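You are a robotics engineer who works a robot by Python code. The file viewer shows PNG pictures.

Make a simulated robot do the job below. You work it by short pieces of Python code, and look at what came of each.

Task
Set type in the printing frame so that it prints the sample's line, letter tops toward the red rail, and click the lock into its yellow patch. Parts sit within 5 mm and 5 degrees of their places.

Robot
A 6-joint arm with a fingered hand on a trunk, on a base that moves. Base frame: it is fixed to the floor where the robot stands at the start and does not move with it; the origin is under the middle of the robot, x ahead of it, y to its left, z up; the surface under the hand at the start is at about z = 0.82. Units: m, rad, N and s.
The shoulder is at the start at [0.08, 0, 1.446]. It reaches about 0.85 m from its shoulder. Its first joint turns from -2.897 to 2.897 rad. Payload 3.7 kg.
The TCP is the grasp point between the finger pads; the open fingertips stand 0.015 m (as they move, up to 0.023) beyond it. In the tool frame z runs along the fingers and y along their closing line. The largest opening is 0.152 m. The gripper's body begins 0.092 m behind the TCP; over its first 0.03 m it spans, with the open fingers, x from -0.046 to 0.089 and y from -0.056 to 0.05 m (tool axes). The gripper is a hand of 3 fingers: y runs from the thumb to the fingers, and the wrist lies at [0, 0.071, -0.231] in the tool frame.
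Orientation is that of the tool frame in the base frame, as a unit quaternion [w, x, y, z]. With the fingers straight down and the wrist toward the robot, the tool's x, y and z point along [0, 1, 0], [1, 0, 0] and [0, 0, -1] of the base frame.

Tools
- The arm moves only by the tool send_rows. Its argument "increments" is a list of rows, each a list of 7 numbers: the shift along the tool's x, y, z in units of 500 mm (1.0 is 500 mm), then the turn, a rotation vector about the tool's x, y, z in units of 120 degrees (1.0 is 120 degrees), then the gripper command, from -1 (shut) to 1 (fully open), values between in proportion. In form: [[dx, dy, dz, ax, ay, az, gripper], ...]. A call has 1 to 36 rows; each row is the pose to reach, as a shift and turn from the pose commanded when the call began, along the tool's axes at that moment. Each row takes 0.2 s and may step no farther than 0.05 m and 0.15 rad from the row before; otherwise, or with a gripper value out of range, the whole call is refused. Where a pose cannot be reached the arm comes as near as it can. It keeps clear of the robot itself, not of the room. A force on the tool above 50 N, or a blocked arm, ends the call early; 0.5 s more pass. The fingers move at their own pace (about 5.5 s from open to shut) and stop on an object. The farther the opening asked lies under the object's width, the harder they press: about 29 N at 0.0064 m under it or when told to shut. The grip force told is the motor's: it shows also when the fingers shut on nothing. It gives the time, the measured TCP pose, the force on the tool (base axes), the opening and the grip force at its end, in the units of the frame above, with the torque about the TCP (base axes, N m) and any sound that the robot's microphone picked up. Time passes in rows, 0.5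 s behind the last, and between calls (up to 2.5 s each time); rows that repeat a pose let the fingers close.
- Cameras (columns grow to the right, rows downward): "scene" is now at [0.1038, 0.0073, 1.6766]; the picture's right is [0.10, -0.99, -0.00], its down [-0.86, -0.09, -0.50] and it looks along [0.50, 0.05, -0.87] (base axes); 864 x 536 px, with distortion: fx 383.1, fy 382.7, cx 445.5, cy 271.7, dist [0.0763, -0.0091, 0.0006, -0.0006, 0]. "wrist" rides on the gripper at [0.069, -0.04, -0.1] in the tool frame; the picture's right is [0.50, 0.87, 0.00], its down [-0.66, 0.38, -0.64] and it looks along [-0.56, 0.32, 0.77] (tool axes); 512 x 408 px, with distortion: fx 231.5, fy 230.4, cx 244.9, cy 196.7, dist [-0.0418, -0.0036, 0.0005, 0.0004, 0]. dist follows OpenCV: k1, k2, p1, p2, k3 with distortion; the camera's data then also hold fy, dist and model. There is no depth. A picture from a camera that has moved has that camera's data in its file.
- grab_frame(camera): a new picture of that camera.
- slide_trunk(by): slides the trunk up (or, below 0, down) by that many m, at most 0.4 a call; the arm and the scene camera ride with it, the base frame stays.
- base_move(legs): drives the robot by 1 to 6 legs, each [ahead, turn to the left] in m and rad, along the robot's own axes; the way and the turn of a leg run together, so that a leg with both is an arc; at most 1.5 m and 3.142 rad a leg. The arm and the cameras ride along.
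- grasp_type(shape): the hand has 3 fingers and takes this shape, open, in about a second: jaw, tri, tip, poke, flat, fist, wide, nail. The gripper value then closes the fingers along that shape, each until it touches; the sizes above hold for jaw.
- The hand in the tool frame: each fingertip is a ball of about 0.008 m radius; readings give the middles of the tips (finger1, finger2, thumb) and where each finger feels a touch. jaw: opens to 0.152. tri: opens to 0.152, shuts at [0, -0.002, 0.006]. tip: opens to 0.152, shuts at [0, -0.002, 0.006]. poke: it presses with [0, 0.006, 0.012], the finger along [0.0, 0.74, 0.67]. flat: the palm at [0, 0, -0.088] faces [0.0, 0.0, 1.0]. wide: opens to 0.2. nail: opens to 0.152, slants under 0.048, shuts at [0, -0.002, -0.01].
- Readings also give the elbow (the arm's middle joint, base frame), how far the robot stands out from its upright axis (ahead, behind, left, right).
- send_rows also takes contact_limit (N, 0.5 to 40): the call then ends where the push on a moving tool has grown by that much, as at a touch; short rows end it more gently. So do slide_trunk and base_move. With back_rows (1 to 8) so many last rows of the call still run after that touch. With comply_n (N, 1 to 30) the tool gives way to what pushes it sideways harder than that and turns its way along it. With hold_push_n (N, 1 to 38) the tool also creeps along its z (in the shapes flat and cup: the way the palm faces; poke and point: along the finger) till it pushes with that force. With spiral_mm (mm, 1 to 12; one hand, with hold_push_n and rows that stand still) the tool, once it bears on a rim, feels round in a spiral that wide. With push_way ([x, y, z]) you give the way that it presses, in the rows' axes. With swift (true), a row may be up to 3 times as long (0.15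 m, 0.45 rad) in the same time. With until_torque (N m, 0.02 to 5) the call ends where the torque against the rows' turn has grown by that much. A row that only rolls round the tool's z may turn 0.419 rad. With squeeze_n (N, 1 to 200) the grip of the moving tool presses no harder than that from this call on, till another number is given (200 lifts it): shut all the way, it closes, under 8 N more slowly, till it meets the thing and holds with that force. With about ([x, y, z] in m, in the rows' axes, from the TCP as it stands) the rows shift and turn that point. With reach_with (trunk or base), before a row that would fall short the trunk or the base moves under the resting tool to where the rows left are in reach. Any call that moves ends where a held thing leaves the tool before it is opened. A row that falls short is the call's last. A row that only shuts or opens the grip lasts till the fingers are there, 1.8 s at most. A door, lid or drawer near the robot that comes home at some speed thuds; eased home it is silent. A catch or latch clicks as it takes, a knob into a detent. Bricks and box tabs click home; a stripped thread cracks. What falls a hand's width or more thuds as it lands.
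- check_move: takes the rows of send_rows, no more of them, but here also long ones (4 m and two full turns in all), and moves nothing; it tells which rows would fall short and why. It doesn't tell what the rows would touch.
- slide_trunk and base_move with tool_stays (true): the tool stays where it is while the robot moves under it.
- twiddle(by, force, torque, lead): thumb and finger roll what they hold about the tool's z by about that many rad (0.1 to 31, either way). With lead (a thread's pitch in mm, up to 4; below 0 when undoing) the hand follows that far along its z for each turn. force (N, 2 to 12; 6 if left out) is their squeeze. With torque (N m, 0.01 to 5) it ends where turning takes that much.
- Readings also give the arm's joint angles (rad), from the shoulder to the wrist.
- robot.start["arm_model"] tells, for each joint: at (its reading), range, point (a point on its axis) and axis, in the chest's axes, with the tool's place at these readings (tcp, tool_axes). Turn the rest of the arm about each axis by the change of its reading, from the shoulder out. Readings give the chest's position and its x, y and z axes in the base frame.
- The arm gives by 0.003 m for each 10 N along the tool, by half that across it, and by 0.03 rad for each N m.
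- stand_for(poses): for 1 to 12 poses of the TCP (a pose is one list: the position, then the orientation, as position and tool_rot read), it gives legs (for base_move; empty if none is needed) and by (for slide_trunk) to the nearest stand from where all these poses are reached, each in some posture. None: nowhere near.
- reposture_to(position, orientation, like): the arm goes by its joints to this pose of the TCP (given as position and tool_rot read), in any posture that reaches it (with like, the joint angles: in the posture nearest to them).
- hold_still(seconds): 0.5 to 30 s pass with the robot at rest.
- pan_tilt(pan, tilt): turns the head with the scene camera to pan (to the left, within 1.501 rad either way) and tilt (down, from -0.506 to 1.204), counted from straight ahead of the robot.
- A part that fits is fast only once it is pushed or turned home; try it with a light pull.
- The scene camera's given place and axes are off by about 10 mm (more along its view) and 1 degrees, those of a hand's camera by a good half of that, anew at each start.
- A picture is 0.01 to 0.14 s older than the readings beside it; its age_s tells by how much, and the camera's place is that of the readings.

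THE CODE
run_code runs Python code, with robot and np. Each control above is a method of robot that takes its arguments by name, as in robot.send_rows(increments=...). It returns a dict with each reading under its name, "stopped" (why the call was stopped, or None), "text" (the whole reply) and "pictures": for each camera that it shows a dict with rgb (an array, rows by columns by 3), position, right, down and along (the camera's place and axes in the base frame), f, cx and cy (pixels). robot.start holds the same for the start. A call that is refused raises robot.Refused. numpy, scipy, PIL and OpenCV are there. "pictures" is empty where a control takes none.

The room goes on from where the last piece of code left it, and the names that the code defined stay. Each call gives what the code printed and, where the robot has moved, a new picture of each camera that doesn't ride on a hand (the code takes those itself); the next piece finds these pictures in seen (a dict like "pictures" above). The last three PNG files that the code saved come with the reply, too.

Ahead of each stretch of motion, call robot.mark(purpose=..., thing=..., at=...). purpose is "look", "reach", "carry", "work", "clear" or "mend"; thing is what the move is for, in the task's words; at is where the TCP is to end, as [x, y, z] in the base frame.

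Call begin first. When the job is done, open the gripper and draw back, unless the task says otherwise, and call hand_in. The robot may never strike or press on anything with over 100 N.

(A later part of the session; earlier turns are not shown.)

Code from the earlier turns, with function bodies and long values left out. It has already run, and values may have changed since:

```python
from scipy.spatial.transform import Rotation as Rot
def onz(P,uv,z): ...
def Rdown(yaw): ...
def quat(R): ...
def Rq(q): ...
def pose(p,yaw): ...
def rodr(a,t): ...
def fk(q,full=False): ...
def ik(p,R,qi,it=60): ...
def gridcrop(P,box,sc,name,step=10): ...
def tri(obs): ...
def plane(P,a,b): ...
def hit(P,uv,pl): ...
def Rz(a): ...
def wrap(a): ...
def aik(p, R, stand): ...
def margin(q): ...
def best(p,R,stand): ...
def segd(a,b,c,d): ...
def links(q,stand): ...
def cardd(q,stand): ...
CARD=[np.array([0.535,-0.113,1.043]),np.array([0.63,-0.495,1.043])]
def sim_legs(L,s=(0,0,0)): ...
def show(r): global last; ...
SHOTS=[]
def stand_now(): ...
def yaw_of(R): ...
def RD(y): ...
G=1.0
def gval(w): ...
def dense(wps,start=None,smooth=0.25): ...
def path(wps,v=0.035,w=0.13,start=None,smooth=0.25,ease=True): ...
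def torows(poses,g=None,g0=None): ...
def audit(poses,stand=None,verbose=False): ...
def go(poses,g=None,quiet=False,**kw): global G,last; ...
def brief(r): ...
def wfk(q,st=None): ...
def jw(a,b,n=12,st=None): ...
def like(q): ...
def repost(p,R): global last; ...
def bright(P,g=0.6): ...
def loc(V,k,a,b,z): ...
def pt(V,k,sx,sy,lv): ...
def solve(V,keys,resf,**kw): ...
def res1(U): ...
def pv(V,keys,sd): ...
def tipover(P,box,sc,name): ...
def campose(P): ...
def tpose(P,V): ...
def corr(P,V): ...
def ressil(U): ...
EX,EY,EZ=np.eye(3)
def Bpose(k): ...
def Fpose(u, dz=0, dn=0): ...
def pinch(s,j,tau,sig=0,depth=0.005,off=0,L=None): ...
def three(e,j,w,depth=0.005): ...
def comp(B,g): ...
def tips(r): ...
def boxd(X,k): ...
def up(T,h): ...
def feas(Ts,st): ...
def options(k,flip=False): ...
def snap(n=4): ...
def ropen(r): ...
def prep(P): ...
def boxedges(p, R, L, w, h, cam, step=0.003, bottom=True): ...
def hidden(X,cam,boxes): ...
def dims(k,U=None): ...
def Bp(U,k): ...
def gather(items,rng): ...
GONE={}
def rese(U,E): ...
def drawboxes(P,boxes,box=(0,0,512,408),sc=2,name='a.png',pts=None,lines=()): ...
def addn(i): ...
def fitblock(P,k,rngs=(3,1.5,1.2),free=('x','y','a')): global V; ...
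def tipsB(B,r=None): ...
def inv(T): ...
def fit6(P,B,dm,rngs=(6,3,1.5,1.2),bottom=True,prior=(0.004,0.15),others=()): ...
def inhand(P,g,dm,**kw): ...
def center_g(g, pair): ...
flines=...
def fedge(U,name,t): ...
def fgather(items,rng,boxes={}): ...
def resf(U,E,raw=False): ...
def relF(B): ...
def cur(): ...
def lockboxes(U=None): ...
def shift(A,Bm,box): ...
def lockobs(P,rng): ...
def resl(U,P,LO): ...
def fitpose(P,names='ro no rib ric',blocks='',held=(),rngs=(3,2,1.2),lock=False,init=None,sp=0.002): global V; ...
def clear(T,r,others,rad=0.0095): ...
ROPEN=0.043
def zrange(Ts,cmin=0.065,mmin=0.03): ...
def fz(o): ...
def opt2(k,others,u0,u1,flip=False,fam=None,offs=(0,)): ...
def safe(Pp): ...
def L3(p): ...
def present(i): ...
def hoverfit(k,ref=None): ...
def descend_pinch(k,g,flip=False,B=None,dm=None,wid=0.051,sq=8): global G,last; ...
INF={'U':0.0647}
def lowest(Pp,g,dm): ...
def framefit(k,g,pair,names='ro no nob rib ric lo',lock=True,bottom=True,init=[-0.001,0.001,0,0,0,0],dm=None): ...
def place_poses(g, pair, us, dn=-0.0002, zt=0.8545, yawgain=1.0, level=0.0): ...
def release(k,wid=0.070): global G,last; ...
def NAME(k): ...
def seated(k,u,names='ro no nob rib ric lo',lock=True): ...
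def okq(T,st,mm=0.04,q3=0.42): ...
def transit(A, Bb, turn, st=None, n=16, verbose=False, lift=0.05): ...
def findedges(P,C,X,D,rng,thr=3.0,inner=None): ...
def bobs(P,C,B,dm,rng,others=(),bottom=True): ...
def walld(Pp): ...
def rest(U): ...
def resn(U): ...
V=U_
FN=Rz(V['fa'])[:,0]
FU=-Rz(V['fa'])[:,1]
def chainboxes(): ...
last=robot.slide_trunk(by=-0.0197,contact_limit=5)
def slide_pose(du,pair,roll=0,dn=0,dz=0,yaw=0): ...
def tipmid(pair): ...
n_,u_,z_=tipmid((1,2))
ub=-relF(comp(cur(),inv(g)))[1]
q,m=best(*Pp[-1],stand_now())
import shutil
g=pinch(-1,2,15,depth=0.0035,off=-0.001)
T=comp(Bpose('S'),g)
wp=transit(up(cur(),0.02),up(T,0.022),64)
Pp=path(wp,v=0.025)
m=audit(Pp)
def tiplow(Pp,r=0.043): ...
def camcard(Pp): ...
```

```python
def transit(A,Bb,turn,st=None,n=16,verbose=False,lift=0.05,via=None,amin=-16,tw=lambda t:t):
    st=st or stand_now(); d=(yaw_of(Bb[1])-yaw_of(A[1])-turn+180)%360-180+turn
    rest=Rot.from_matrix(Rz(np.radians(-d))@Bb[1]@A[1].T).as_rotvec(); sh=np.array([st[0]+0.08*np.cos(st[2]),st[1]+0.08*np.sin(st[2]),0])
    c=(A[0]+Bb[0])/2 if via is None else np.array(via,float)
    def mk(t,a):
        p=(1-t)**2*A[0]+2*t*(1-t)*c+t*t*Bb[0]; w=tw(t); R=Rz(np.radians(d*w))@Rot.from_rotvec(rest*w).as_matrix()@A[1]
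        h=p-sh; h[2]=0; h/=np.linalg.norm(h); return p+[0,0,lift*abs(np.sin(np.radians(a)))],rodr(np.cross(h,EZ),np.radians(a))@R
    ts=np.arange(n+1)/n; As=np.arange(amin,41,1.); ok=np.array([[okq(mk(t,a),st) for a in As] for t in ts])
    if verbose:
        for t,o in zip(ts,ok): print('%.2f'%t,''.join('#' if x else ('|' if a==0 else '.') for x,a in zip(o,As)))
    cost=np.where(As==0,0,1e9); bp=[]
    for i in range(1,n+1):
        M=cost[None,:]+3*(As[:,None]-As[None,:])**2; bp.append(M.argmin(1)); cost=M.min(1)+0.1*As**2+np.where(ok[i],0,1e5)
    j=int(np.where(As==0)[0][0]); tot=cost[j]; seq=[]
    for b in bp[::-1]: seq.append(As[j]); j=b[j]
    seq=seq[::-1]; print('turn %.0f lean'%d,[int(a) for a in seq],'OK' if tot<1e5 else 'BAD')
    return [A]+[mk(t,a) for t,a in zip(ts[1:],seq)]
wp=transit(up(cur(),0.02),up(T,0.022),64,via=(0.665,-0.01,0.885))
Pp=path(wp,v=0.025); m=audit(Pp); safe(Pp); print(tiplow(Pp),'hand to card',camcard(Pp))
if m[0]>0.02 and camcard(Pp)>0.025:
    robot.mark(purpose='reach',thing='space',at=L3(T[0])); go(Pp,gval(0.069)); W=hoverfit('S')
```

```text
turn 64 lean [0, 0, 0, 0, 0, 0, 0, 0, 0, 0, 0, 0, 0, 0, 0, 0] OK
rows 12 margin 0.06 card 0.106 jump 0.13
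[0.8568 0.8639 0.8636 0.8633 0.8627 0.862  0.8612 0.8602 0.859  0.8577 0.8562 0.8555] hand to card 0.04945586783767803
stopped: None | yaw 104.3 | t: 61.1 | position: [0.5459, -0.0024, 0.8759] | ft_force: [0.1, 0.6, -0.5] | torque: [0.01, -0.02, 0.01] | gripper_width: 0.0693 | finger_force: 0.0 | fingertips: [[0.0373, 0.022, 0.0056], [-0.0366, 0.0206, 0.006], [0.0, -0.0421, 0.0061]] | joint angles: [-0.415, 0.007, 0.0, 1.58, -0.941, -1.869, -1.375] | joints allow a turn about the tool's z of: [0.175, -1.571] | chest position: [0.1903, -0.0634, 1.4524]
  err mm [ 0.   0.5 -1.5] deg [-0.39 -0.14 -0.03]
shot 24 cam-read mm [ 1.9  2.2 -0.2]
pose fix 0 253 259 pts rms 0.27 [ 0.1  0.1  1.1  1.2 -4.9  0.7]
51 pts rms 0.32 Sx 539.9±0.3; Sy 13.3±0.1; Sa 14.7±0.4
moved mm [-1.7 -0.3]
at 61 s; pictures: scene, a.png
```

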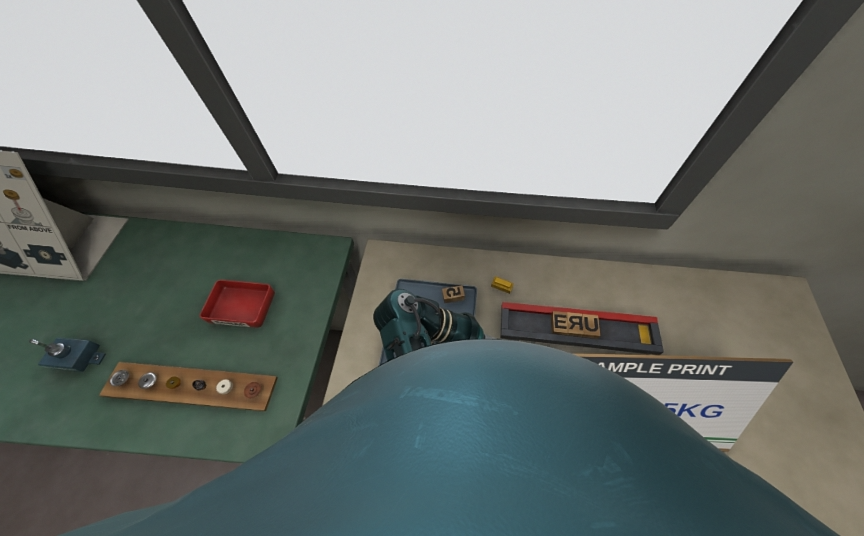

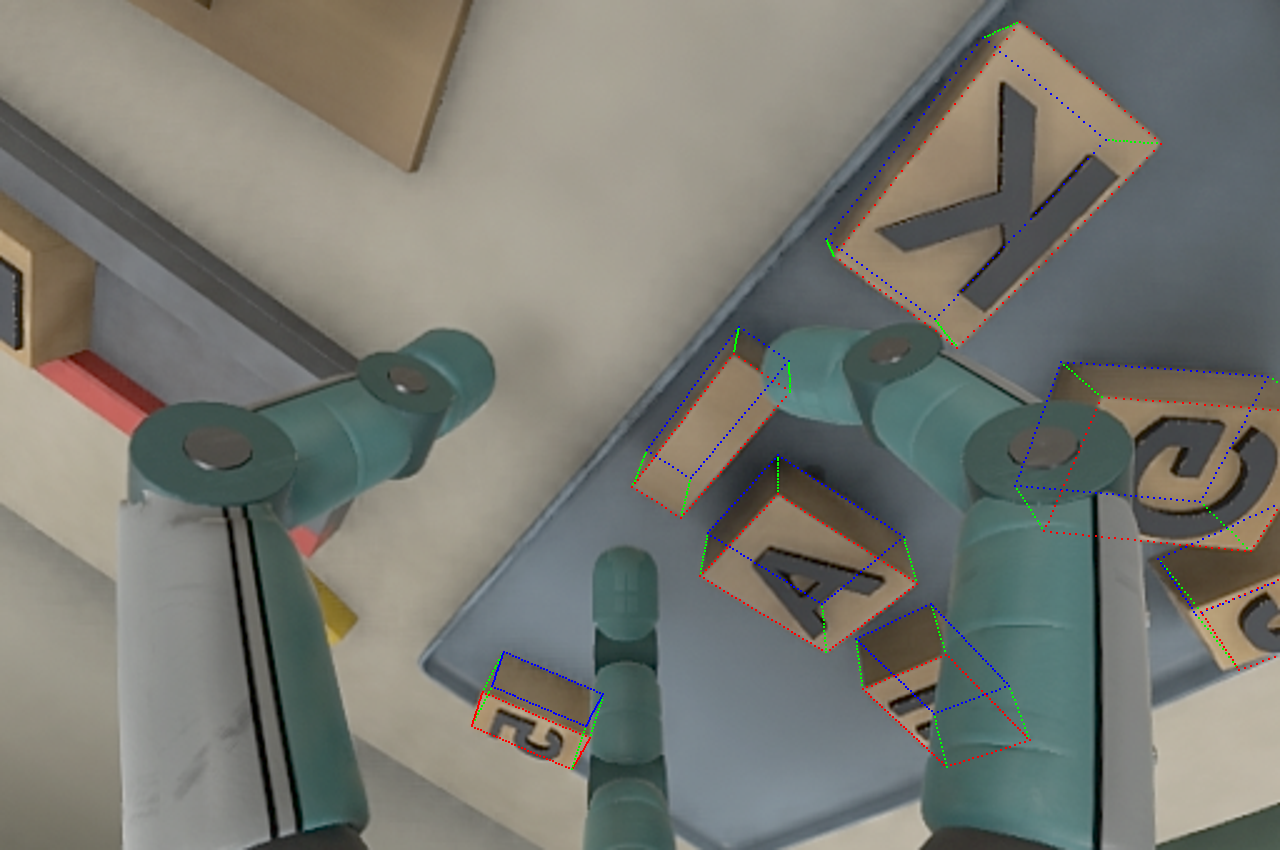

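```python
def descend_pinch(k,g,s=1,B=None,dm=None,wid=0.051,sq=8):
    global last,G
    if B is None: B=Bpose(k); dm=dims(k)
    T=comp(B,g); Pp=path([up(T,0.015),T],v=0.006,smooth=0.1)
    r=go(Pp,contact_limit=4); t=tipsB(B); print(t)
    if r['stopped']: raise RuntimeError('touch')
    last=robot.send_rows(increments=[[0,0,0,0,0,0,gval(wid)]]*2,squeeze_n=sq); G=gval(wid); brief(last); W=snap()
    oth=''.join(o for o in present(W['i']) if o!=k and o in '5ERFASKG')
    if oth: fitpose(W,'',blocks=oth)
    g1,B1,uv=inhand(W,comp(inv((B[0]+B[1]@[0,0.002*s,0],B[1])),cur()),dm,rngs=(5,3,1.5,1.2)); print(np.round((g1[0]+W['tips']@g1[1].T)*1000,1))
    drawboxes(W,[(B1,dm)],(110,100,400,290),4,'a.png'); GONE[k]=W['i']; return g1
g=descend_pinch('S',pinch(-1,2,15,depth=0.004,off=-0.0018),s=-1)
```

```text
stopped: None | yaw 104.9 | t: 62.6 | position: [0.5438, -0.0046, 0.8529] | ft_force: [-0.5, -0.5, -0.1] | torque: [0.0, 0.01, 0.03] | gripper_width: 0.0693 | finger_force: 0.1 | fingertips: [[0.0373, 0.022, 0.0056], [-0.0366, 0.0206, 0.006], [0.0, -0.0421, 0.0061]] | joint angles: [-0.405, 0.009, 0.0, 1.497, -0.915, -1.812, -1.323] | joints allow a turn about the tool's z of: [0.349, -1.571] | chest position: [0.1902, -0.0634, 1.4524]
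  err mm [-0.6 -0.7 -2. ] deg [0.07 0.68 0.05]
[[-38.2   1.5  -6.1]
 [ 35.7   0.1  -6.9]
 [ -0.7 -60.6   9.3]]
stopped: None | yaw 104.9 | t: 63.9 | position: [0.5438, -0.0047, 0.8528] | ft_force: [0.0, 0.5, -1.2] | mean force: [0.01, -0.19, -0.11] | torque: [0.01, 0.03, -0.02] | gripper_width: 0.0533 | finger_force: 7.4 | fingertips: [[0.0305, 0.0184, 0.0051], [-0.031, 0.0177, 0.0053], [0.0005, -0.0289, 0.004]] | touch: [[0.026, 0.0181, 0.0053], [-0.025, 0.0178, 0.0063], -] | joint angles: [-0.405, 0.009, 0.0, 1.497, -0.915, -1.812, -1.323] | joints allow a turn about the tool's z of: [0.349, -1.571] | chest position: [0.1902, -0.0634, 1.4524]
shot 25 cam-read mm [0.6 2.4 0.1]
pose fix 0 258 264 pts rms 0.29 [ 0.   0.2  1.2  0.2 -5.3  0.9]
fit6 49 pts rms 0.21 d mm [0.7 0.5 1. ] deg [-0.4  2.7 -0.1] sd [2.5 0.3 1.1] [0.6 3.3 0.9]
[[-31.7  -0.3  -6.3]
 [ 29.8  -0.8  -3.9]
 [ -2.1 -45.7   7.7]]
at 64 s; pictures: scene, a.png
```

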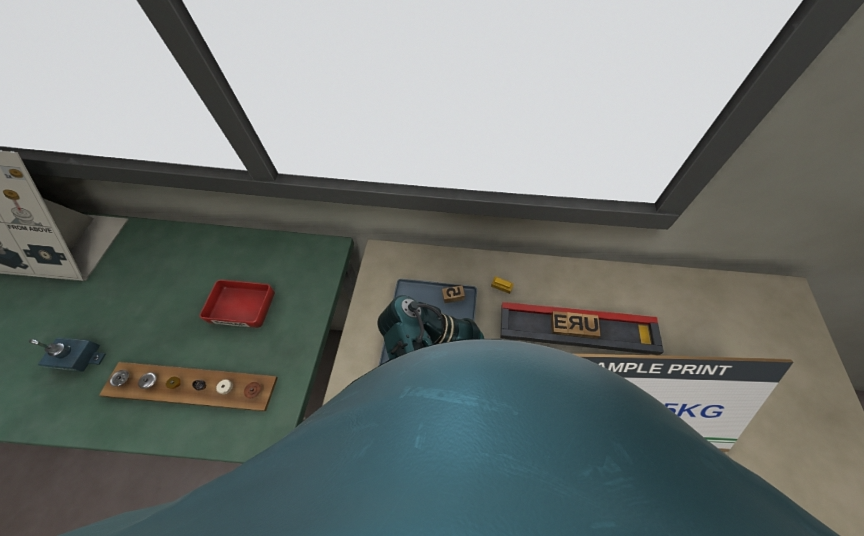

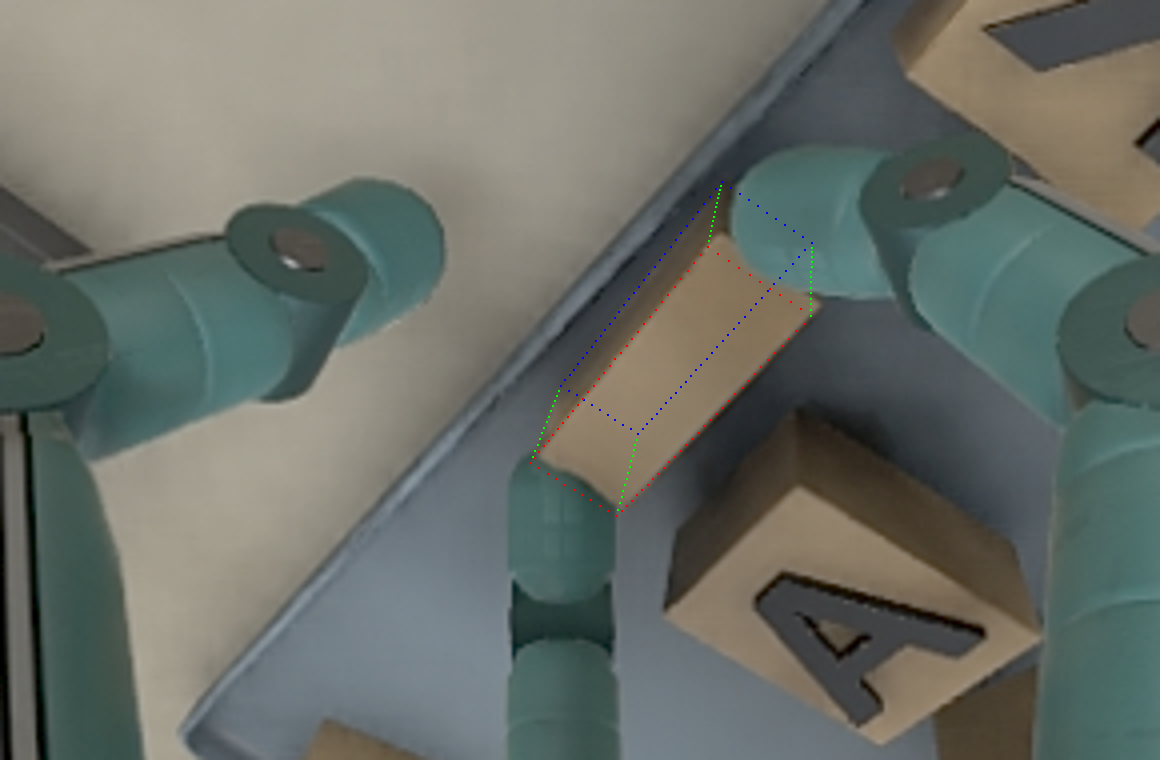

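```python
PRI=(np.array([0.0004,0.004,0.002]),np.array([0.1,0.004,0.05]))
def held(W,g,dm,pair,bottom=True,rngs=(4,2,1.5,1.2)):
    g,B,uv=inhand(W,center_g(g,pair),dm,rngs=rngs,bottom=bottom,prior=PRI); print(np.round((g[0]+W['tips']@g[1].T)*1000,1).tolist()); return g,B
def framefit(k,g,pair,names='ro no nob rib ric lo',lock=True,bottom=True,init=[0]*6,dm=None):
    W=snap(); dm=dm or dims(k)
    fitpose(W,names,lock=lock,held=[(comp(cur(),inv(g)),dm)]+chainboxes(),init=init)
    g,B=held(W,g,dm,pair,bottom); relF(B); tipmid(pair)
    drawboxes(W,[(B,dm)]+chainboxes(),(60,40,460,320),3,'a.png',lines=flines()); return g,W
B0=Bpose('S'); g,B=held(SHOTS[-1],comp(inv((B0[0]+B0[1]@[0,-0.002,0],B0[1])),cur()),dims('S'),(0,1))
H=comp(Fpose(0.0448,0.018,-0.001),g)
wp=[up(cur(),0.025)]+transit(up(cur(),0.032),up(H,0.004),-5,via=(0.655,-0.01,0.888))[1:]+[H]
Pp=path(wp,v=0.025); m=audit(Pp); safe(Pp); print(lowest(Pp,g,dims('S')),camcard(Pp))
if m[0]>0.02 and camcard(Pp)>0.025:
    robot.mark(purpose='carry',thing='space',at=L3(comp(Fpose(0.0448,0.005),g)[0])); go(Pp); g,W=framefit('S',g,(0,1))
```

```text
fit6 49 pts rms 0.27 d mm [-0.   0.5  0.9] deg [-0.5  0.  -0.7] sd [0.4 0.2 0.9] [0.6 0.2 0.4]
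[[-30.7, -0.6, -4.7], [30.8, -0.5, -5.1], [-0.0, -45.8, 7.9]]
turn -4 lean [0, 0, 0, 0, 0, 0, 0, 0, 0, 0, 0, 0, 0, 0, 0, 0] OK
rows 10 margin 0.15 card 0.107 jump 0.07
[0.8396 0.8573 0.8585 0.8585 0.8582 0.8576 0.8567 0.8556 0.8544 0.8499] 0.04585548791226083
stopped: None | yaw 100.3 | t: 66.3 | position: [0.673, -0.1244, 0.8765] | ft_force: [0.1, 0.6, -0.3] | torque: [-0.02, -0.02, 0.01] | gripper_width: 0.0531 | finger_force: 7.6 | fingertips: [[0.0305, 0.0184, 0.0051], [-0.031, 0.0177, 0.0053], [0.0005, -0.0289, 0.004]] | touch: [[0.0251, 0.0179, 0.005], [-0.0253, 0.0179, 0.0065], -] | joint angles: [0.075, 0.278, 0.0, 1.237, -0.948, -1.489, -1.566] | joints allow a turn about the tool's z of: [1.396, -1.222] | chest position: [0.1903, -0.0635, 1.4524]
  err mm [-0.   1.8 -1.2] deg [ 0.2  -0.06 -0.25]
shot 26 cam-read mm [ 0.7 -0.7 -0.9]
pose fix 88 0 161 pts rms 0.27 [-0.2 -1.8  0.2  2.1 -1.   0.4]
fit6 52 pts rms 0.19 d mm [-0.   0.2 -0.6] deg [-0.4 -0.  -0.3] sd [0.4 0.2 0.9] [0.5 0.2 0.3]
[[-30.7, -1.0, -4.1], [30.8, -0.5, -4.5], [0.2, -46.0, 8.2]]
in frame: n -1.2 u 44.6 dz 16.4 rot [-0.1 -0.2 -0.5]
tips mid n,u [-1.2 45.3] z [0.8673 0.8672]
at 66 s; pictures: scene, a.png
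```

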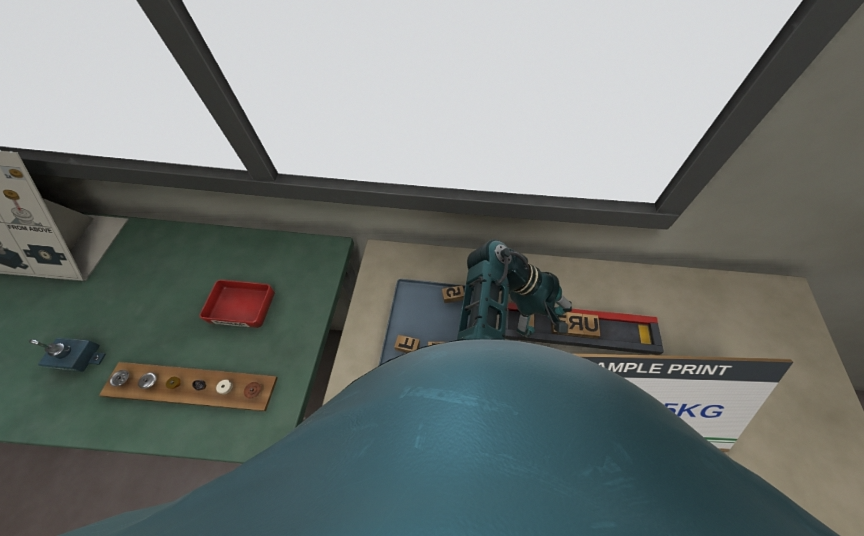

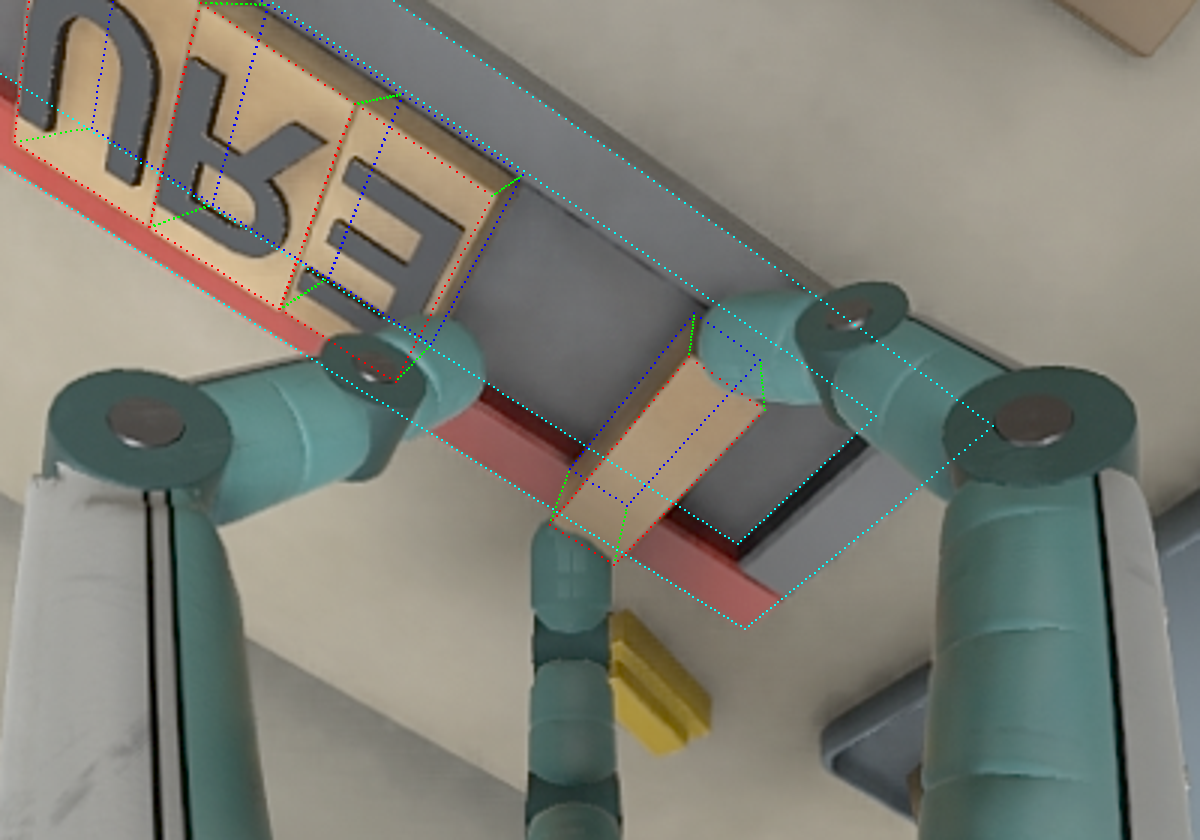

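```python
n_,u_,z_=tipmid((0,1))
Pp=path([slide_pose(0.001,(0,1),dn=-0.0007-n_,dz=0.8546-z_,yaw=0.4)],v=0.005); r=go(Pp,contact_limit=5); n_,u_,z_=tipmid((0,1))
if z_<0.857:
    release('S',0.066); seated('S',0.0448)
else: g,W=framefit('S',g,(0,1),bottom=False)
```

```text
tips mid n,u [-1.2 45.3] z [0.8673 0.8672]
stopped: None | yaw 100.9 | t: 67.5 | position: [0.6741, -0.1271, 0.8645] | ft_force: [-0.6, 0.0, -0.5] | torque: [-0.01, -0.02, 0.0] | gripper_width: 0.0531 | finger_force: 7.9 | fingertips: [[0.0305, 0.0184, 0.0051], [-0.031, 0.0177, 0.0053], [0.0005, -0.0289, 0.004]] | touch: [[0.0252, 0.0181, 0.0049], [-0.0252, 0.0179, 0.0065], -] | joint angles: [0.077, 0.284, 0.0, 1.18, -0.953, -1.452, -1.531] | joints allow a turn about the tool's z of: [4.887, -1.222] | chest position: [0.1903, -0.0634, 1.4524]
  err mm [0.6 0.  0.5] deg [-0.24  0.11  0.14]
tips mid n,u [-0.2 46.4] z [0.8552 0.8548]
stopped: None | yaw 100.9 | t: 68.5 | position: [0.6741, -0.1271, 0.8648] | ft_force: [0.8, 0.3, 0.6] | mean force: [0.2, -0.03, 0.03] | torque: [-0.01, -0.04, -0.01] | gripper_width: 0.0657 | finger_force: 0.0 | fingertips: [[0.0352, 0.0205, 0.0061], [-0.0367, 0.0213, 0.0066], [0.0, -0.0417, 0.0063]] | joint angles: [0.077, 0.284, 0.0, 1.18, -0.953, -1.452, -1.531] | joints allow a turn about the tool's z of: [4.887, -1.222] | chest position: [0.1902, -0.0634, 1.4524]
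shot 27 cam-read mm [ 0.4  1.8 -0.3]
pose fix 87 0 157 pts rms 0.25 [-0.7 -0.3  0.1  2.6 -1.2  0.2]
fit6 41 pts rms 0.19 d mm [-1.4 -0.5 -0.8] deg [0.5 0.5 0. ] sd [0.6 0.3 1.2] [1.5 1.2 0.5]
in frame: n -1.4 u 45.3 dz 0.2 rot [0.5 0.5 0. ]
{'U': np.float64(181.7), 'R': np.float64(147.4), 'E': np.float64(115.1), 'S': np.float64(45.3)}
at 69 s; pictures: scene, a.png
```

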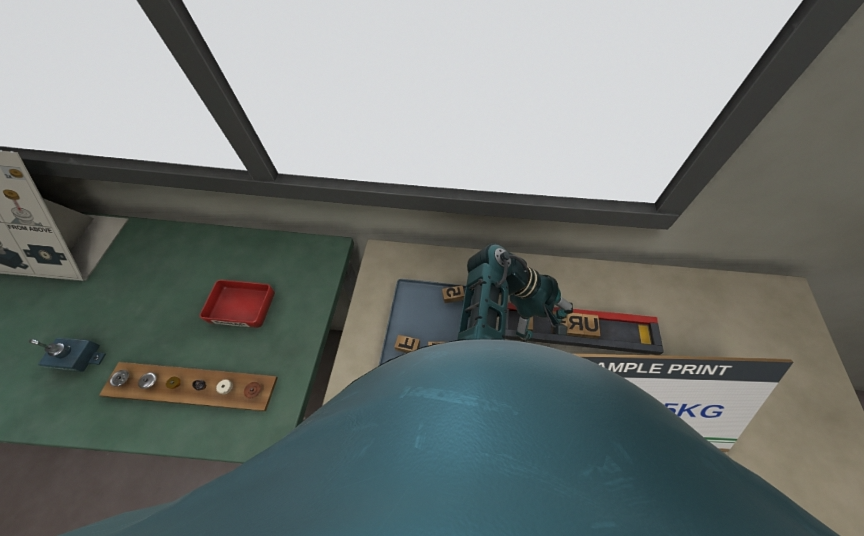

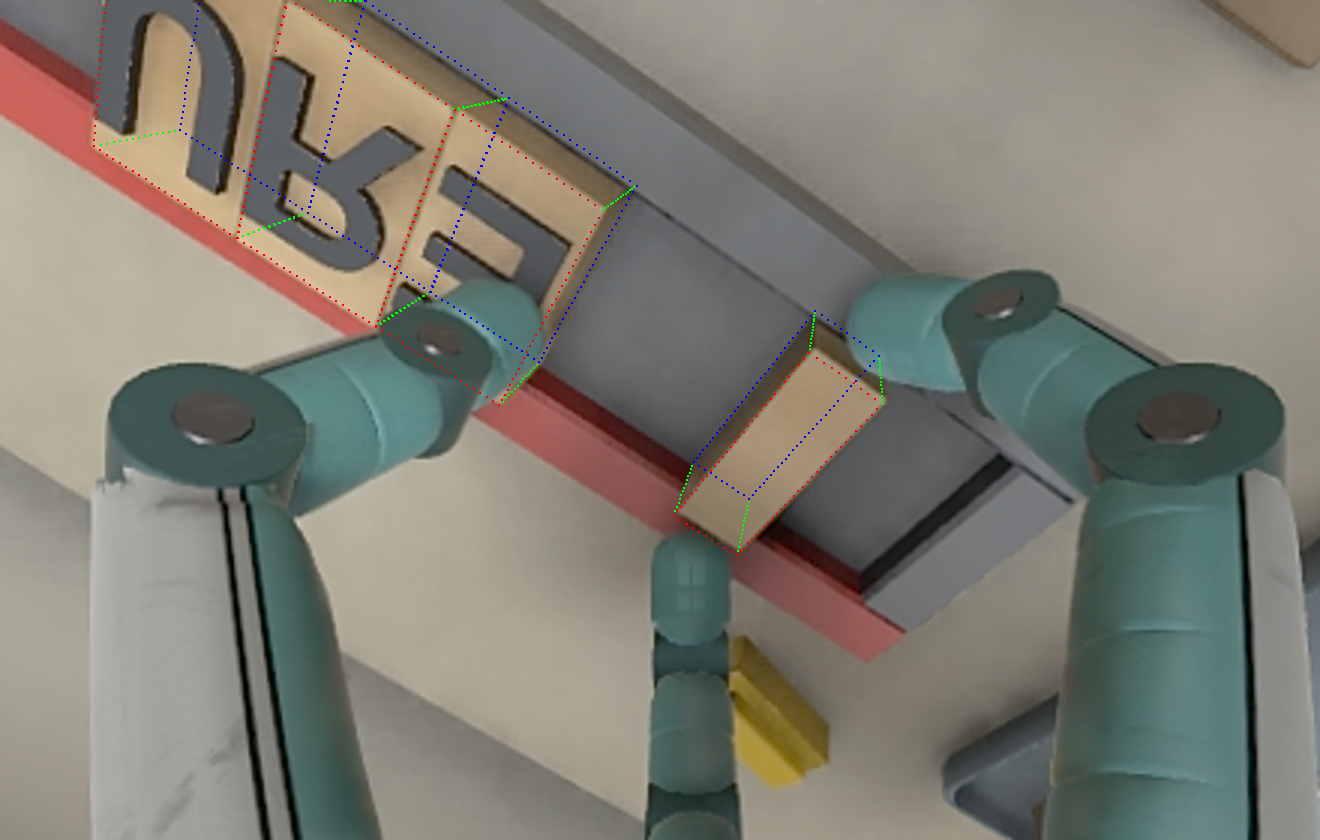

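```python
st=stand_now()
for tau in (16,18,20,22):
    g=pinch(1,0,tau,depth=0.003,off=0.002); T=comp(Bpose('A'),g)
    print(tau,clear(T,ROPEN,'FGK'),best(*up(T,0.033),st)[1],best(*comp(Fpose(0.077,0.004),g),st),best(*comp(Fpose(0.077,0.032),g),st)[1],camcard([T]))
g=pinch(1,0,20,depth=0.003,off=0.002); T=comp(Bpose('A'),g)
for via,tw in (((0.72,0.06,0.895),lambda t:t),((0.72,0.06,0.895),lambda t:min(1,t*1.3))):
    wp=transit(up(cur(),0.022),up(T,0.022),-146,via=via,verbose=True,tw=tw,amin=-20)
    Pp=path(wp,v=0.025); m=audit(Pp); print(tiplow(Pp),'hand to card',camcard(Pp),walld(Pp))
```

```text
16 (np.float64(3.1), 'F') 0.1476691062489226 (array([ 0.3895,  0.6665,  0.6178, -0.3043, -1.8044, -0.9693]), np.float64(0.2027564239996944)) 0.045397832699368035 0.10508259081945386
18 (np.float64(3.1), 'F') 0.1755557355410735 (array([ 0.4058,  0.6922,  0.5634, -0.2825, -1.782 , -0.9894]), np.float64(0.22514603010871137)) 0.05574639372692447 0.10361444011811023
20 (np.float64(3.1), 'F') 0.20497470616289615 (array([ 0.4219,  0.7255,  0.4911, -0.2609, -1.7504, -1.0077]), np.float64(0.2567648536516991)) 0.06850446624999718 0.10243236196711687
22 (np.float64(3.2), 'F') 0.23590050446262079 (array([ 0.4376,  0.7771,  0.3762, -0.2392, -1.6957, -1.0214]), np.float64(0.3113836773902059)) 0.08436193518334001 0.10154450509346093
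0.00 #############################################################
0.06 #############################################################
0.12 ......#######################################################
0.19 .............################################################
0.25 .................############################################
0.31 ....................####....................#################
0.38 ....................|#............................###########
0.44 ....................#.................................#######
0.50 ....................|.................................#######
0.56 ....................|................................########
0.62 ....................|..............................##########
0.69 ....................|..........................##############
0.75 ....................|.....................###################
0.81 ....................|..............##########################
0.88 ....................|.....###################################
0.94 ................#############################################
1.00 ........#####################################################
turn -147 lean [4, 8, 13, 18, 24, 30, 34, 34, 33, 31, 27, 22, 16, 10, 5, 0] OK
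rows 24 margin 0.04 card 0.106 jump 0.16
[0.8568 0.8671 0.8694 0.8719 0.8748 0.8782 0.8822 0.8868 0.8869 0.8856 0.8837 0.8815 0.8793 0.8774 0.8758 0.8743 0.8729 0.8715 0.8697 0.8674 0.8648 0.8612 0.8574 0.8558] hand to card 0.05198897331691044 0.19251421945514388
0.00 #############################################################
0.06 #############################################################
0.12 ..........###################################################
0.19 ................#############################################
0.25 ....................#####.................###################
0.31 ....................|#.............................##########
0.38 ....................#................................########
0.44 ....................|................................########
0.50 ....................|.............................###########
0.56 ....................|.......................#################
0.62 ....................|...............#########################
0.69 ....................|...#####################################
0.75 .............################################################
0.81 .........####################################################
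0.88 .........####################################################
0.94 .........####################################################
1.00 ........#####################################################
turn -147 lean [5, 11, 17, 24, 31, 33, 33, 30, 25, 20, 16, 12, 9, 6, 3, 0] OK
rows 26 margin 0.04 card 0.095 jump 0.15
[0.8567 0.867  0.869  0.8714 0.8742 0.8774 0.8812 0.8855 0.8869 0.8857 0.8841 0.882  0.8801 0.8785 0.877  0.8759 0.8749 0.874  0.8731 0.8722 0.8712 0.8698 0.867  0.8621
 0.8577 0.8558] hand to card 0.05089925929990662 0.1950258096330974
at 69 s; pictures: none, as the robot has not moved
```

```python
st2=(*st[:3],st[3]+0.022)
for via in ((0.70,0.03,0.88),(0.74,0.04,0.88),(0.78,0.05,0.88)):
  for f in (1,1.3):
    wp=transit(up(cur(),0.022),up(T,0.022),-146,st=st2,via=via,tw=lambda t:1-(1-t)**f,amin=-20)
    Pp=path(wp[1:],v=0.025,start=wp[0]); m=audit(Pp,st2); print(via,f,tiplow(Pp).min(),'hand to card',camcard(Pp),walld(Pp))
```

```text
turn -147 lean [3, 6, 9, 12, 15, 19, 24, 26, 26, 24, 21, 16, 12, 8, 4, 0] OK
rows 23 margin 0.04 card 0.106 jump 0.16
(0.7, 0.03, 0.88) 1 0.8557751393164357 hand to card 0.051416960076318456 0.18154340542600156
turn -147 lean [3, 6, 10, 14, 18, 23, 25, 25, 22, 18, 14, 11, 8, 5, 2, 0] OK
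rows 23 margin 0.04 card 0.100 jump 0.17
(0.7, 0.03, 0.88) 1.3 0.8557751393164357 hand to card 0.05112612608721807 0.17779347725066721
turn -147 lean [2, 4, 6, 8, 11, 14, 18, 22, 23, 22, 19, 14, 10, 6, 3, 0] OK
rows 22 margin 0.04 card 0.108 jump 0.15
(0.74, 0.04, 0.88) 1 0.8557751393164357 hand to card 0.054101318962610216 0.1503203823819228
turn -147 lean [2, 4, 7, 10, 13, 17, 21, 21, 19, 15, 12, 9, 6, 4, 2, 0] OK
rows 23 margin 0.04 card 0.104 jump 0.15
(0.74, 0.04, 0.88) 1.3 0.8557751393164359 hand to card 0.05311383513490691 0.14933366080103191
turn -147 lean [1, 3, 5, 7, 9, 10, 11, 13, 15, 17, 15, 12, 9, 6, 3, 0] OK
rows 22 margin 0.04 card 0.110 jump 0.15
(0.78, 0.05, 0.88) 1 0.8557751393164357 hand to card 0.05646468074012501 0.12283850782465093
turn -147 lean [2, 4, 6, 8, 9, 9, 8, 7, 6, 5, 4, 3, 2, 1, 0, 0] OK
rows 22 margin 0.05 card 0.110 jump 0.15
(0.78, 0.05, 0.88) 1.3 0.8557751393164357 hand to card 0.0546423006756851 0.11869587170338644
at 69 s; pictures: none, as the robot has not moved
```

```python
last=robot.slide_trunk(by=0.022); brief(last)
wp=transit(cur(),up(T,0.022),-146,via=(0.78,0.05,0.885),tw=lambda t:1-(1-t)**1.3,amin=-20)
Pp=path(wp[1:],v=0.025); m=audit(Pp); print(tiplow(Pp).min(),camcard(Pp),walld(Pp)); safe(Pp)
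if m[0]>0.02 and camcard(Pp)>0.025:
    robot.mark(purpose='reach',thing='type A',at=L3(T[0])); go(Pp,gval(0.068)); W=hoverfit('A','FKG5')
```

```text
stopped: None | yaw 100.9 | t: 69.3 | position: [0.6736, -0.1272, 0.8869] | ft_force: [-0.1, 0.5, -0.2] | torque: [0.04, -0.02, 0.01] | gripper_width: 0.0663 | finger_force: 0.1 | fingertips: [[0.0352, 0.0205, 0.0061], [-0.0367, 0.0213, 0.0066], [0.0, -0.0417, 0.0063]] | joint angles: [0.077, 0.284, 0.0, 1.176, -0.953, -1.45, -1.529] | chest position: [0.1882, -0.0626, 1.4727]
turn -147 lean [2, 4, 6, 8, 9, 9, 8, 7, 6, 5, 4, 3, 2, 1, 0, 0] OK
rows 22 margin 0.04 card 0.110 jump 0.15
0.8557751393164359 0.05475268406663752 0.11833493545179828
stopped: None | yaw 313.9 | t: 74.1 | position: [0.5623, 0.0719, 0.8804] | ft_force: [0.2, 0.6, -0.6] | torque: [0.01, 0.02, -0.02] | gripper_width: 0.067 | finger_force: 0.0 | fingertips: [[0.0352, 0.0205, 0.0061], [-0.0367, 0.0213, 0.0066], [0.0001, -0.0424, 0.0061]] | joint angles: [0.01, -0.075, 0.0, 1.702, 0.588, -1.709, 0.909] | joints allow a turn about the tool's z of: [1.745, -4.014] | chest position: [0.1895, -0.063, 1.4736]
  err mm [-0.4  0.2  1.1] deg [-0.05  0.14 -0.19]
shot 28 cam-read mm [ 0.5  0.1 -0.9]
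pose fix 0 205 211 pts rms 0.26 [ 0.4  0.3  0.1 -4.7  1.1 -1. ]
56 pts rms 0.25 Ax 546.4±0.1; Ay 67.1±0.2; Aa -74.3±0.4
moved mm [ 0.2 -0.1]
at 74 s; pictures: scene, a.png
```

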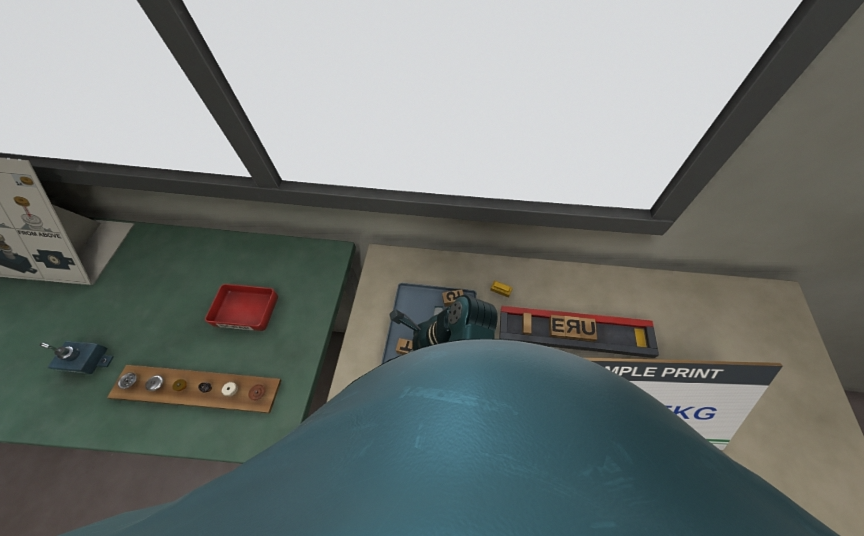

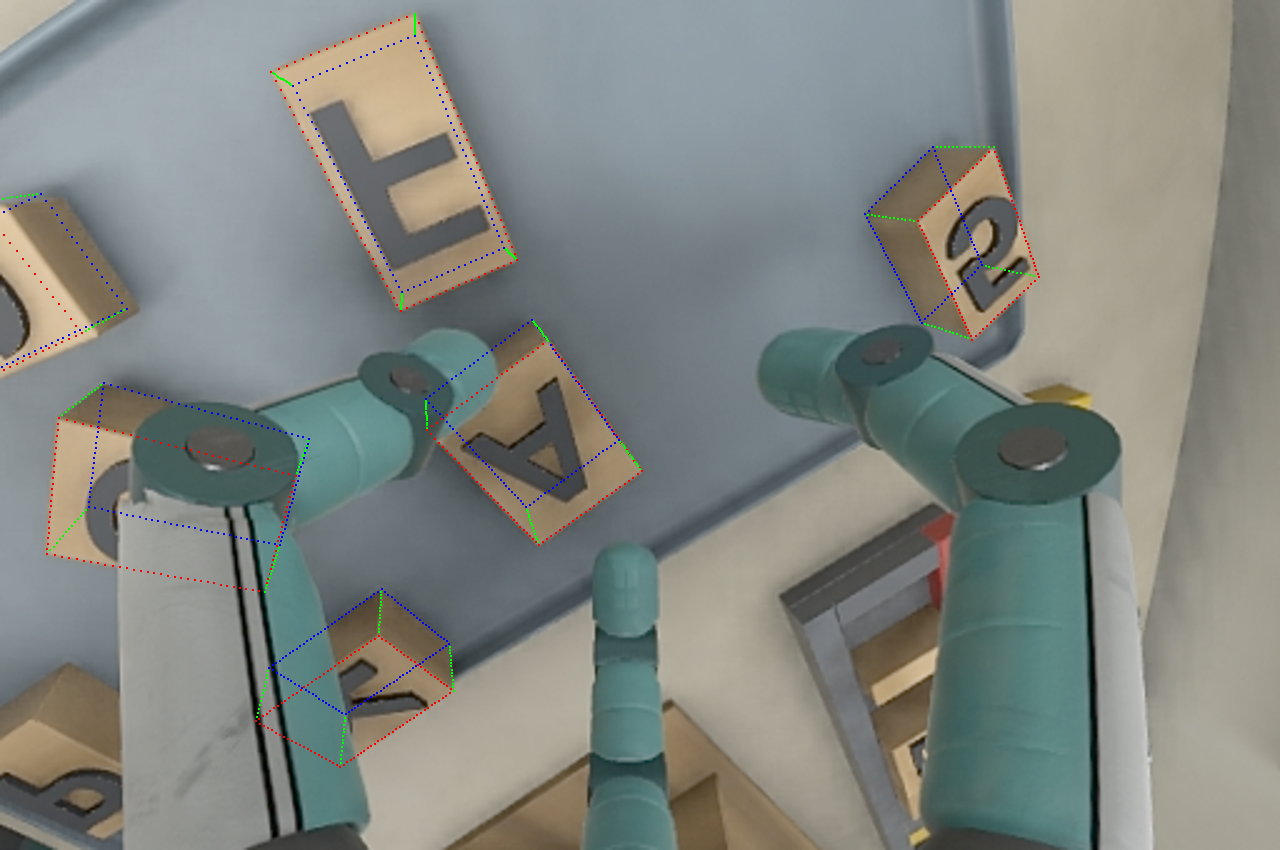

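```python
C=corr(W,V); print('P',onz(C,np.array([(52,718),(100,836),(0,770)])/2.5-0.5,V['zT']),onz(C,np.array([(70,663)])/2.5-0.5,V['zb']))
V['2w']=V['5w']; V['2x']+=0.003; fitblock(W,'2',(6,3,1.5,1.2))
def descend_pinch(k,g,pair,s=1,B=None,dm=None,wid=0.051,sq=8):
    global last,G
    if B is None: B=Bpose(k); dm=dims(k)
    T=comp(B,g); Pp=path([up(T,0.015),T],v=0.006,smooth=0.1)
    r=go(Pp,contact_limit=4); t=tipsB(B); print(t.tolist())
    if r['stopped']: raise RuntimeError('touch')
    last=robot.send_rows(increments=[[0,0,0,0,0,0,gval(wid)]]*2,squeeze_n=sq); G=gval(wid); brief(last); W=snap()
    oth=''.join(o for o in present(W['i']) if o!=k and o in '5ERFASKG')
    if oth: fitpose(W,'',blocks=oth)
    g1,B1=held(W,comp(inv((B[0]+B[1]@[0,0.002*s,0],B[1])),cur()),dm,pair,rngs=(5,3,1.5,1.2))
    drawboxes(W,[(B1,dm)],(110,100,400,290),4,'a.png'); GONE[k]=W['i']; return g1
g=descend_pinch('A',pinch(1,0,20,depth=0.0032,off=0.002),(1,2))
H=comp(Fpose(0.0769,0.03,-0.0011),g)
for via in ((0.66,0.02,0.893),(0.70,0.02,0.893),(0.74,0.02,0.893)):
  for f in (1,1.5):
    wp=[up(cur(),0.028)]+transit(up(cur(),0.034),H,84,via=via,tw=lambda t:t**f)[1:]
    Pp=path(wp,v=0.025); m=audit(Pp); print(via,f,lowest(Pp,g,dims('A'))[2:].min(),camcard(Pp),walld(Pp))
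```

```text
P [[ 0.3872  0.0484  0.8484]
 [ 0.3603 -0.0025  0.8484]
 [ 0.3607  0.0385  0.8484]] [[0.3828 0.0499 0.8252]]
29 pts rms 0.09 2x 444.2±0.1; 2y 147.5±0.2; 2a 0.0±0.7
stopped: None | yaw 314.5 | t: 75.6 | position: [0.5632, 0.0702, 0.8561] | ft_force: [-0.2, 0.0, -0.6] | torque: [-0.03, 0.0, 0.06] | gripper_width: 0.067 | finger_force: 0.1 | fingertips: [[0.0352, 0.0205, 0.0061], [-0.0367, 0.0213, 0.0066], [0.0001, -0.0424, 0.0061]] | joint angles: [0.016, -0.066, 0.0, 1.599, 0.583, -1.639, 0.845] | joints allow a turn about the tool's z of: [1.745, -4.014] | chest position: [0.1893, -0.0629, 1.4736]
  err mm [ 0.3 -1.5 -1. ] deg [-0.15  0.11  0.32]
[[1.4, 57.4, 15.8], [38.4, -0.4, -5.6], [-35.2, -1.0, -5.3]]
stopped: None | yaw 314.5 | t: 76.9 | position: [0.5633, 0.0704, 0.8563] | ft_force: [0.4, -0.3, 0.1] | mean force: [-0.1, 0.03, 0.13] | torque: [0.03, -0.01, -0.01] | gripper_width: 0.0522 | finger_force: 7.9 | fingertips: [[0.019, 0.011, 0.0026], [-0.0312, 0.0178, 0.0062], [-0.0003, -0.0366, 0.0056]] | touch: [-, [-0.0279, 0.0131, 0.0059], [-0.0035, -0.0315, 0.0056]] | joint angles: [0.016, -0.065, 0.0, 1.599, 0.583, -1.639, 0.846] | joints allow a turn about the tool's z of: [1.745, -4.014] | chest position: [0.1894, -0.0629, 1.4736]
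shot 29 cam-read mm [-0.8  2.2 -2.2]
pose fix 0 181 187 pts rms 0.24 [-0.2  1.4  0.2 -2.8  0.6 -0.5]
fit6 48 pts rms 0.31 d mm [ 0.  -0.8  1.1] deg [-0.5 -0.1 -0.3] sd [0.3 0.1 0.5] [1.3 0.2 0.4]
[[-0.2, 37.6, 12.3], [31.2, 1.6, -4.8], [-31.3, 0.3, -4.7]]
turn 84 lean [1, 2, 4, 6, 8, 10, 13, 15, 17, 17, 17, 17, 15, 10, 5, 0] OK
rows 15 margin 0.04 card 0.077 jump 0.29
(0.66, 0.02, 0.893) 1 0.8614175438448062 0.026478931100866562 0.16401110002074099
turn 84 lean [1, 2, 3, 4, 5, 7, 9, 11, 13, 15, 16, 17, 16, 12, 6, 0] OK
rows 16 margin 0.04 card 0.076 jump 0.27
(0.66, 0.02, 0.893) 1.5 0.8616751412091215 0.0256193005785966 0.16401110002074099
turn 84 lean [1, 2, 3, 5, 7, 9, 11, 13, 14, 15, 15, 14, 10, 6, 3, 0] OK
rows 15 margin 0.04 card 0.090 jump 0.23
(0.7, 0.02, 0.893) 1 0.861335411513084 0.04601972256805544 0.16401110002074099
turn 84 lean [1, 2, 3, 4, 5, 6, 7, 9, 11, 13, 14, 14, 13, 8, 4, 0] OK
rows 16 margin 0.04 card 0.087 jump 0.22
(0.7, 0.02, 0.893) 1.5 0.8614721243650596 0.04601972256805554 0.16401110002074087
turn 84 lean [1, 2, 3, 4, 5, 6, 8, 10, 10, 10, 8, 6, 4, 2, 1, 0] OK
rows 15 margin 0.04 card 0.095 jump 0.17
(0.74, 0.02, 0.893) 1 0.8611920231567236 0.04601972256805533 0.16248083462909263
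turn 84 lean [0, 0, 1, 2, 3, 4, 5, 6, 7, 8, 9, 7, 5, 3, 1, 0] OK
rows 16 margin 0.04 card 0.093 jump 0.18
(0.74, 0.02, 0.893) 1.5 0.8605561047375179 0.04601972256805562 0.1640111000207408
at 77 s; pictures: scene, a.png
```

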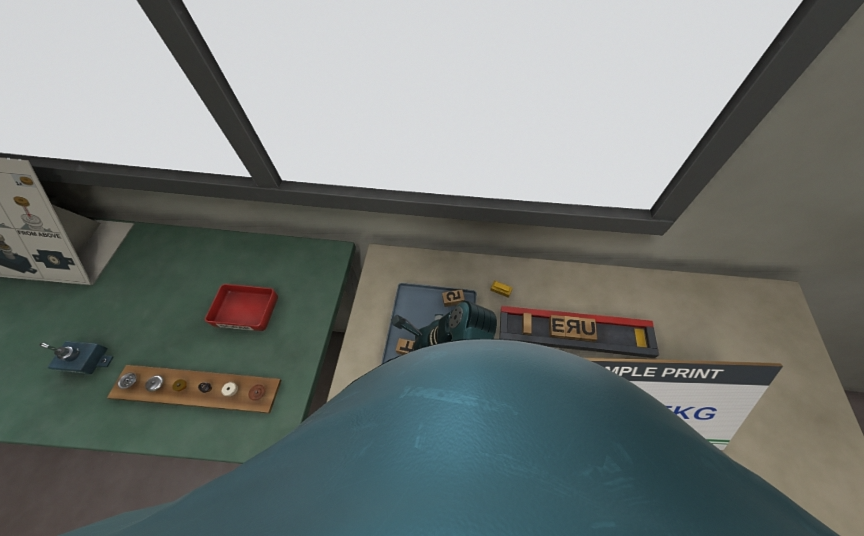

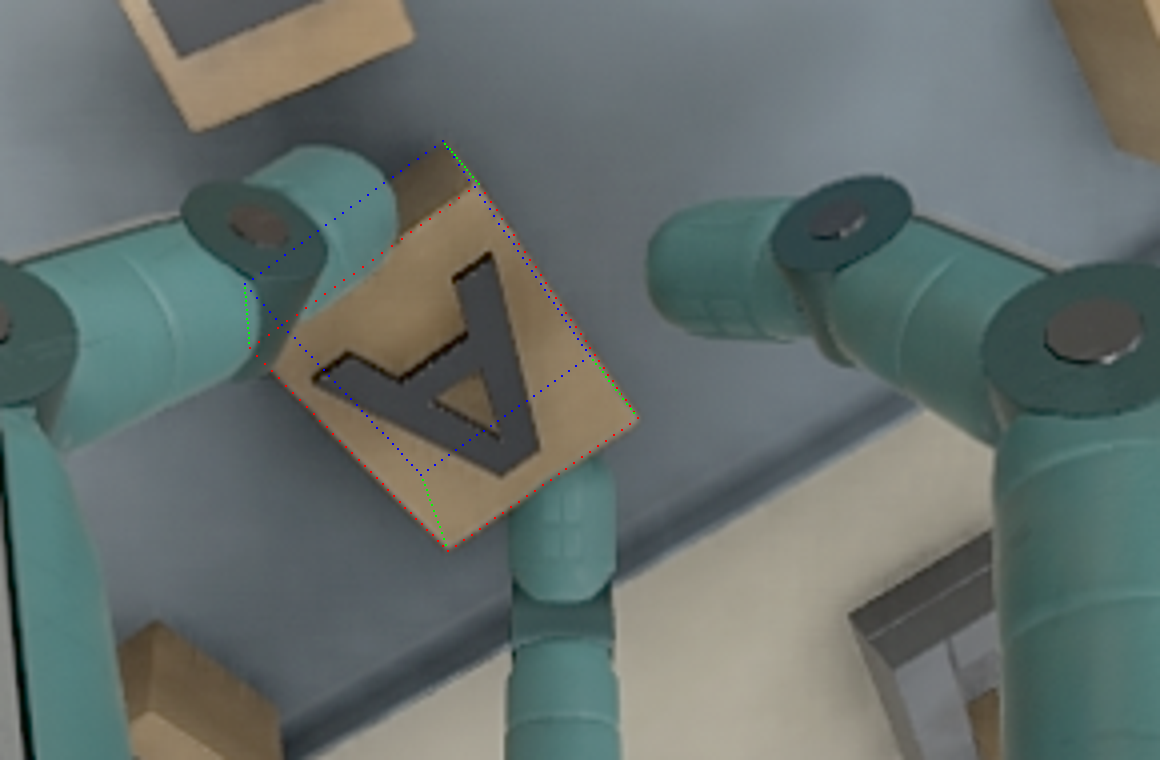

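```python
H=comp(Fpose(0.0769,0.032,-0.0011),g)
wp=[up(cur(),0.028)]+transit(up(cur(),0.035),H,84,via=(0.735,0.02,0.90),tw=lambda t:t**1.3)[1:]
Pp=path(wp,v=0.022); m=audit(Pp); safe(Pp); print(lowest(Pp,g,dims('A')),camcard(Pp))
if m[0]>0.02 and camcard(Pp)>0.025:
    robot.mark(purpose='carry',thing='type A',at=L3(comp(Fpose(0.0769,0.005),g)[0])); go(Pp); g,W=framefit('A',g,(1,2))
```

```text
turn 84 lean [1, 2, 3, 4, 5, 6, 7, 9, 11, 12, 13, 12, 9, 6, 3, 0] OK
rows 16 margin 0.04 card 0.093 jump 0.19
[0.8382 0.857  0.863  0.8642 0.8652 0.866  0.8668 0.8675 0.8684 0.8693 0.87   0.8698 0.8687 0.8668 0.8648 0.8639] 0.04502610500187595
stopped: None | yaw 38.7 | t: 80.6 | position: [0.6737, -0.1258, 0.8931] | ft_force: [-0.1, -0.2, -0.6] | torque: [-0.02, 0.03, -0.01] | gripper_width: 0.0534 | finger_force: 7.8 | fingertips: [[0.0213, 0.0116, 0.003], [-0.0299, 0.0187, 0.0061], [-0.0003, -0.0366, 0.0056]] | touch: [-, [-0.0286, 0.0134, 0.0063], [-0.0032, -0.0316, 0.0063]] | joint angles: [0.431, 0.714, 0.0, 0.532, -0.258, -1.773, -1.038] | joints allow a turn about the tool's z of: [0.0, -1.92] | chest position: [0.1896, -0.063, 1.4736]
  err mm [ 0.9 -0.3 -1.2] deg [ 0.49  0.02 -0.04]
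shot 30 cam-read mm [-1.2  2.7 -0.8]
pose fix 53 0 85 pts rms 0.25 [-0.9  0.1 -0.4  1.7 -1.3  0.2]
fit6 48 pts rms 0.22 d mm [-0.2  0.   0.1] deg [1.5 0.  0.6] sd [0.3 0.1 0.4] [1.1 0.2 0.4]
[[-0.3, 40.1, 11.6], [31.6, 2.6, -4.3], [-31.1, 0.4, -4.8]]
in frame: n -1.3 u 77.0 dz 30.4 rot [ 2.1 -0.1  0.5]
tips mid n,u [-1.1 75.3] z [0.8813 0.8807]
at 81 s; pictures: scene, a.png
```

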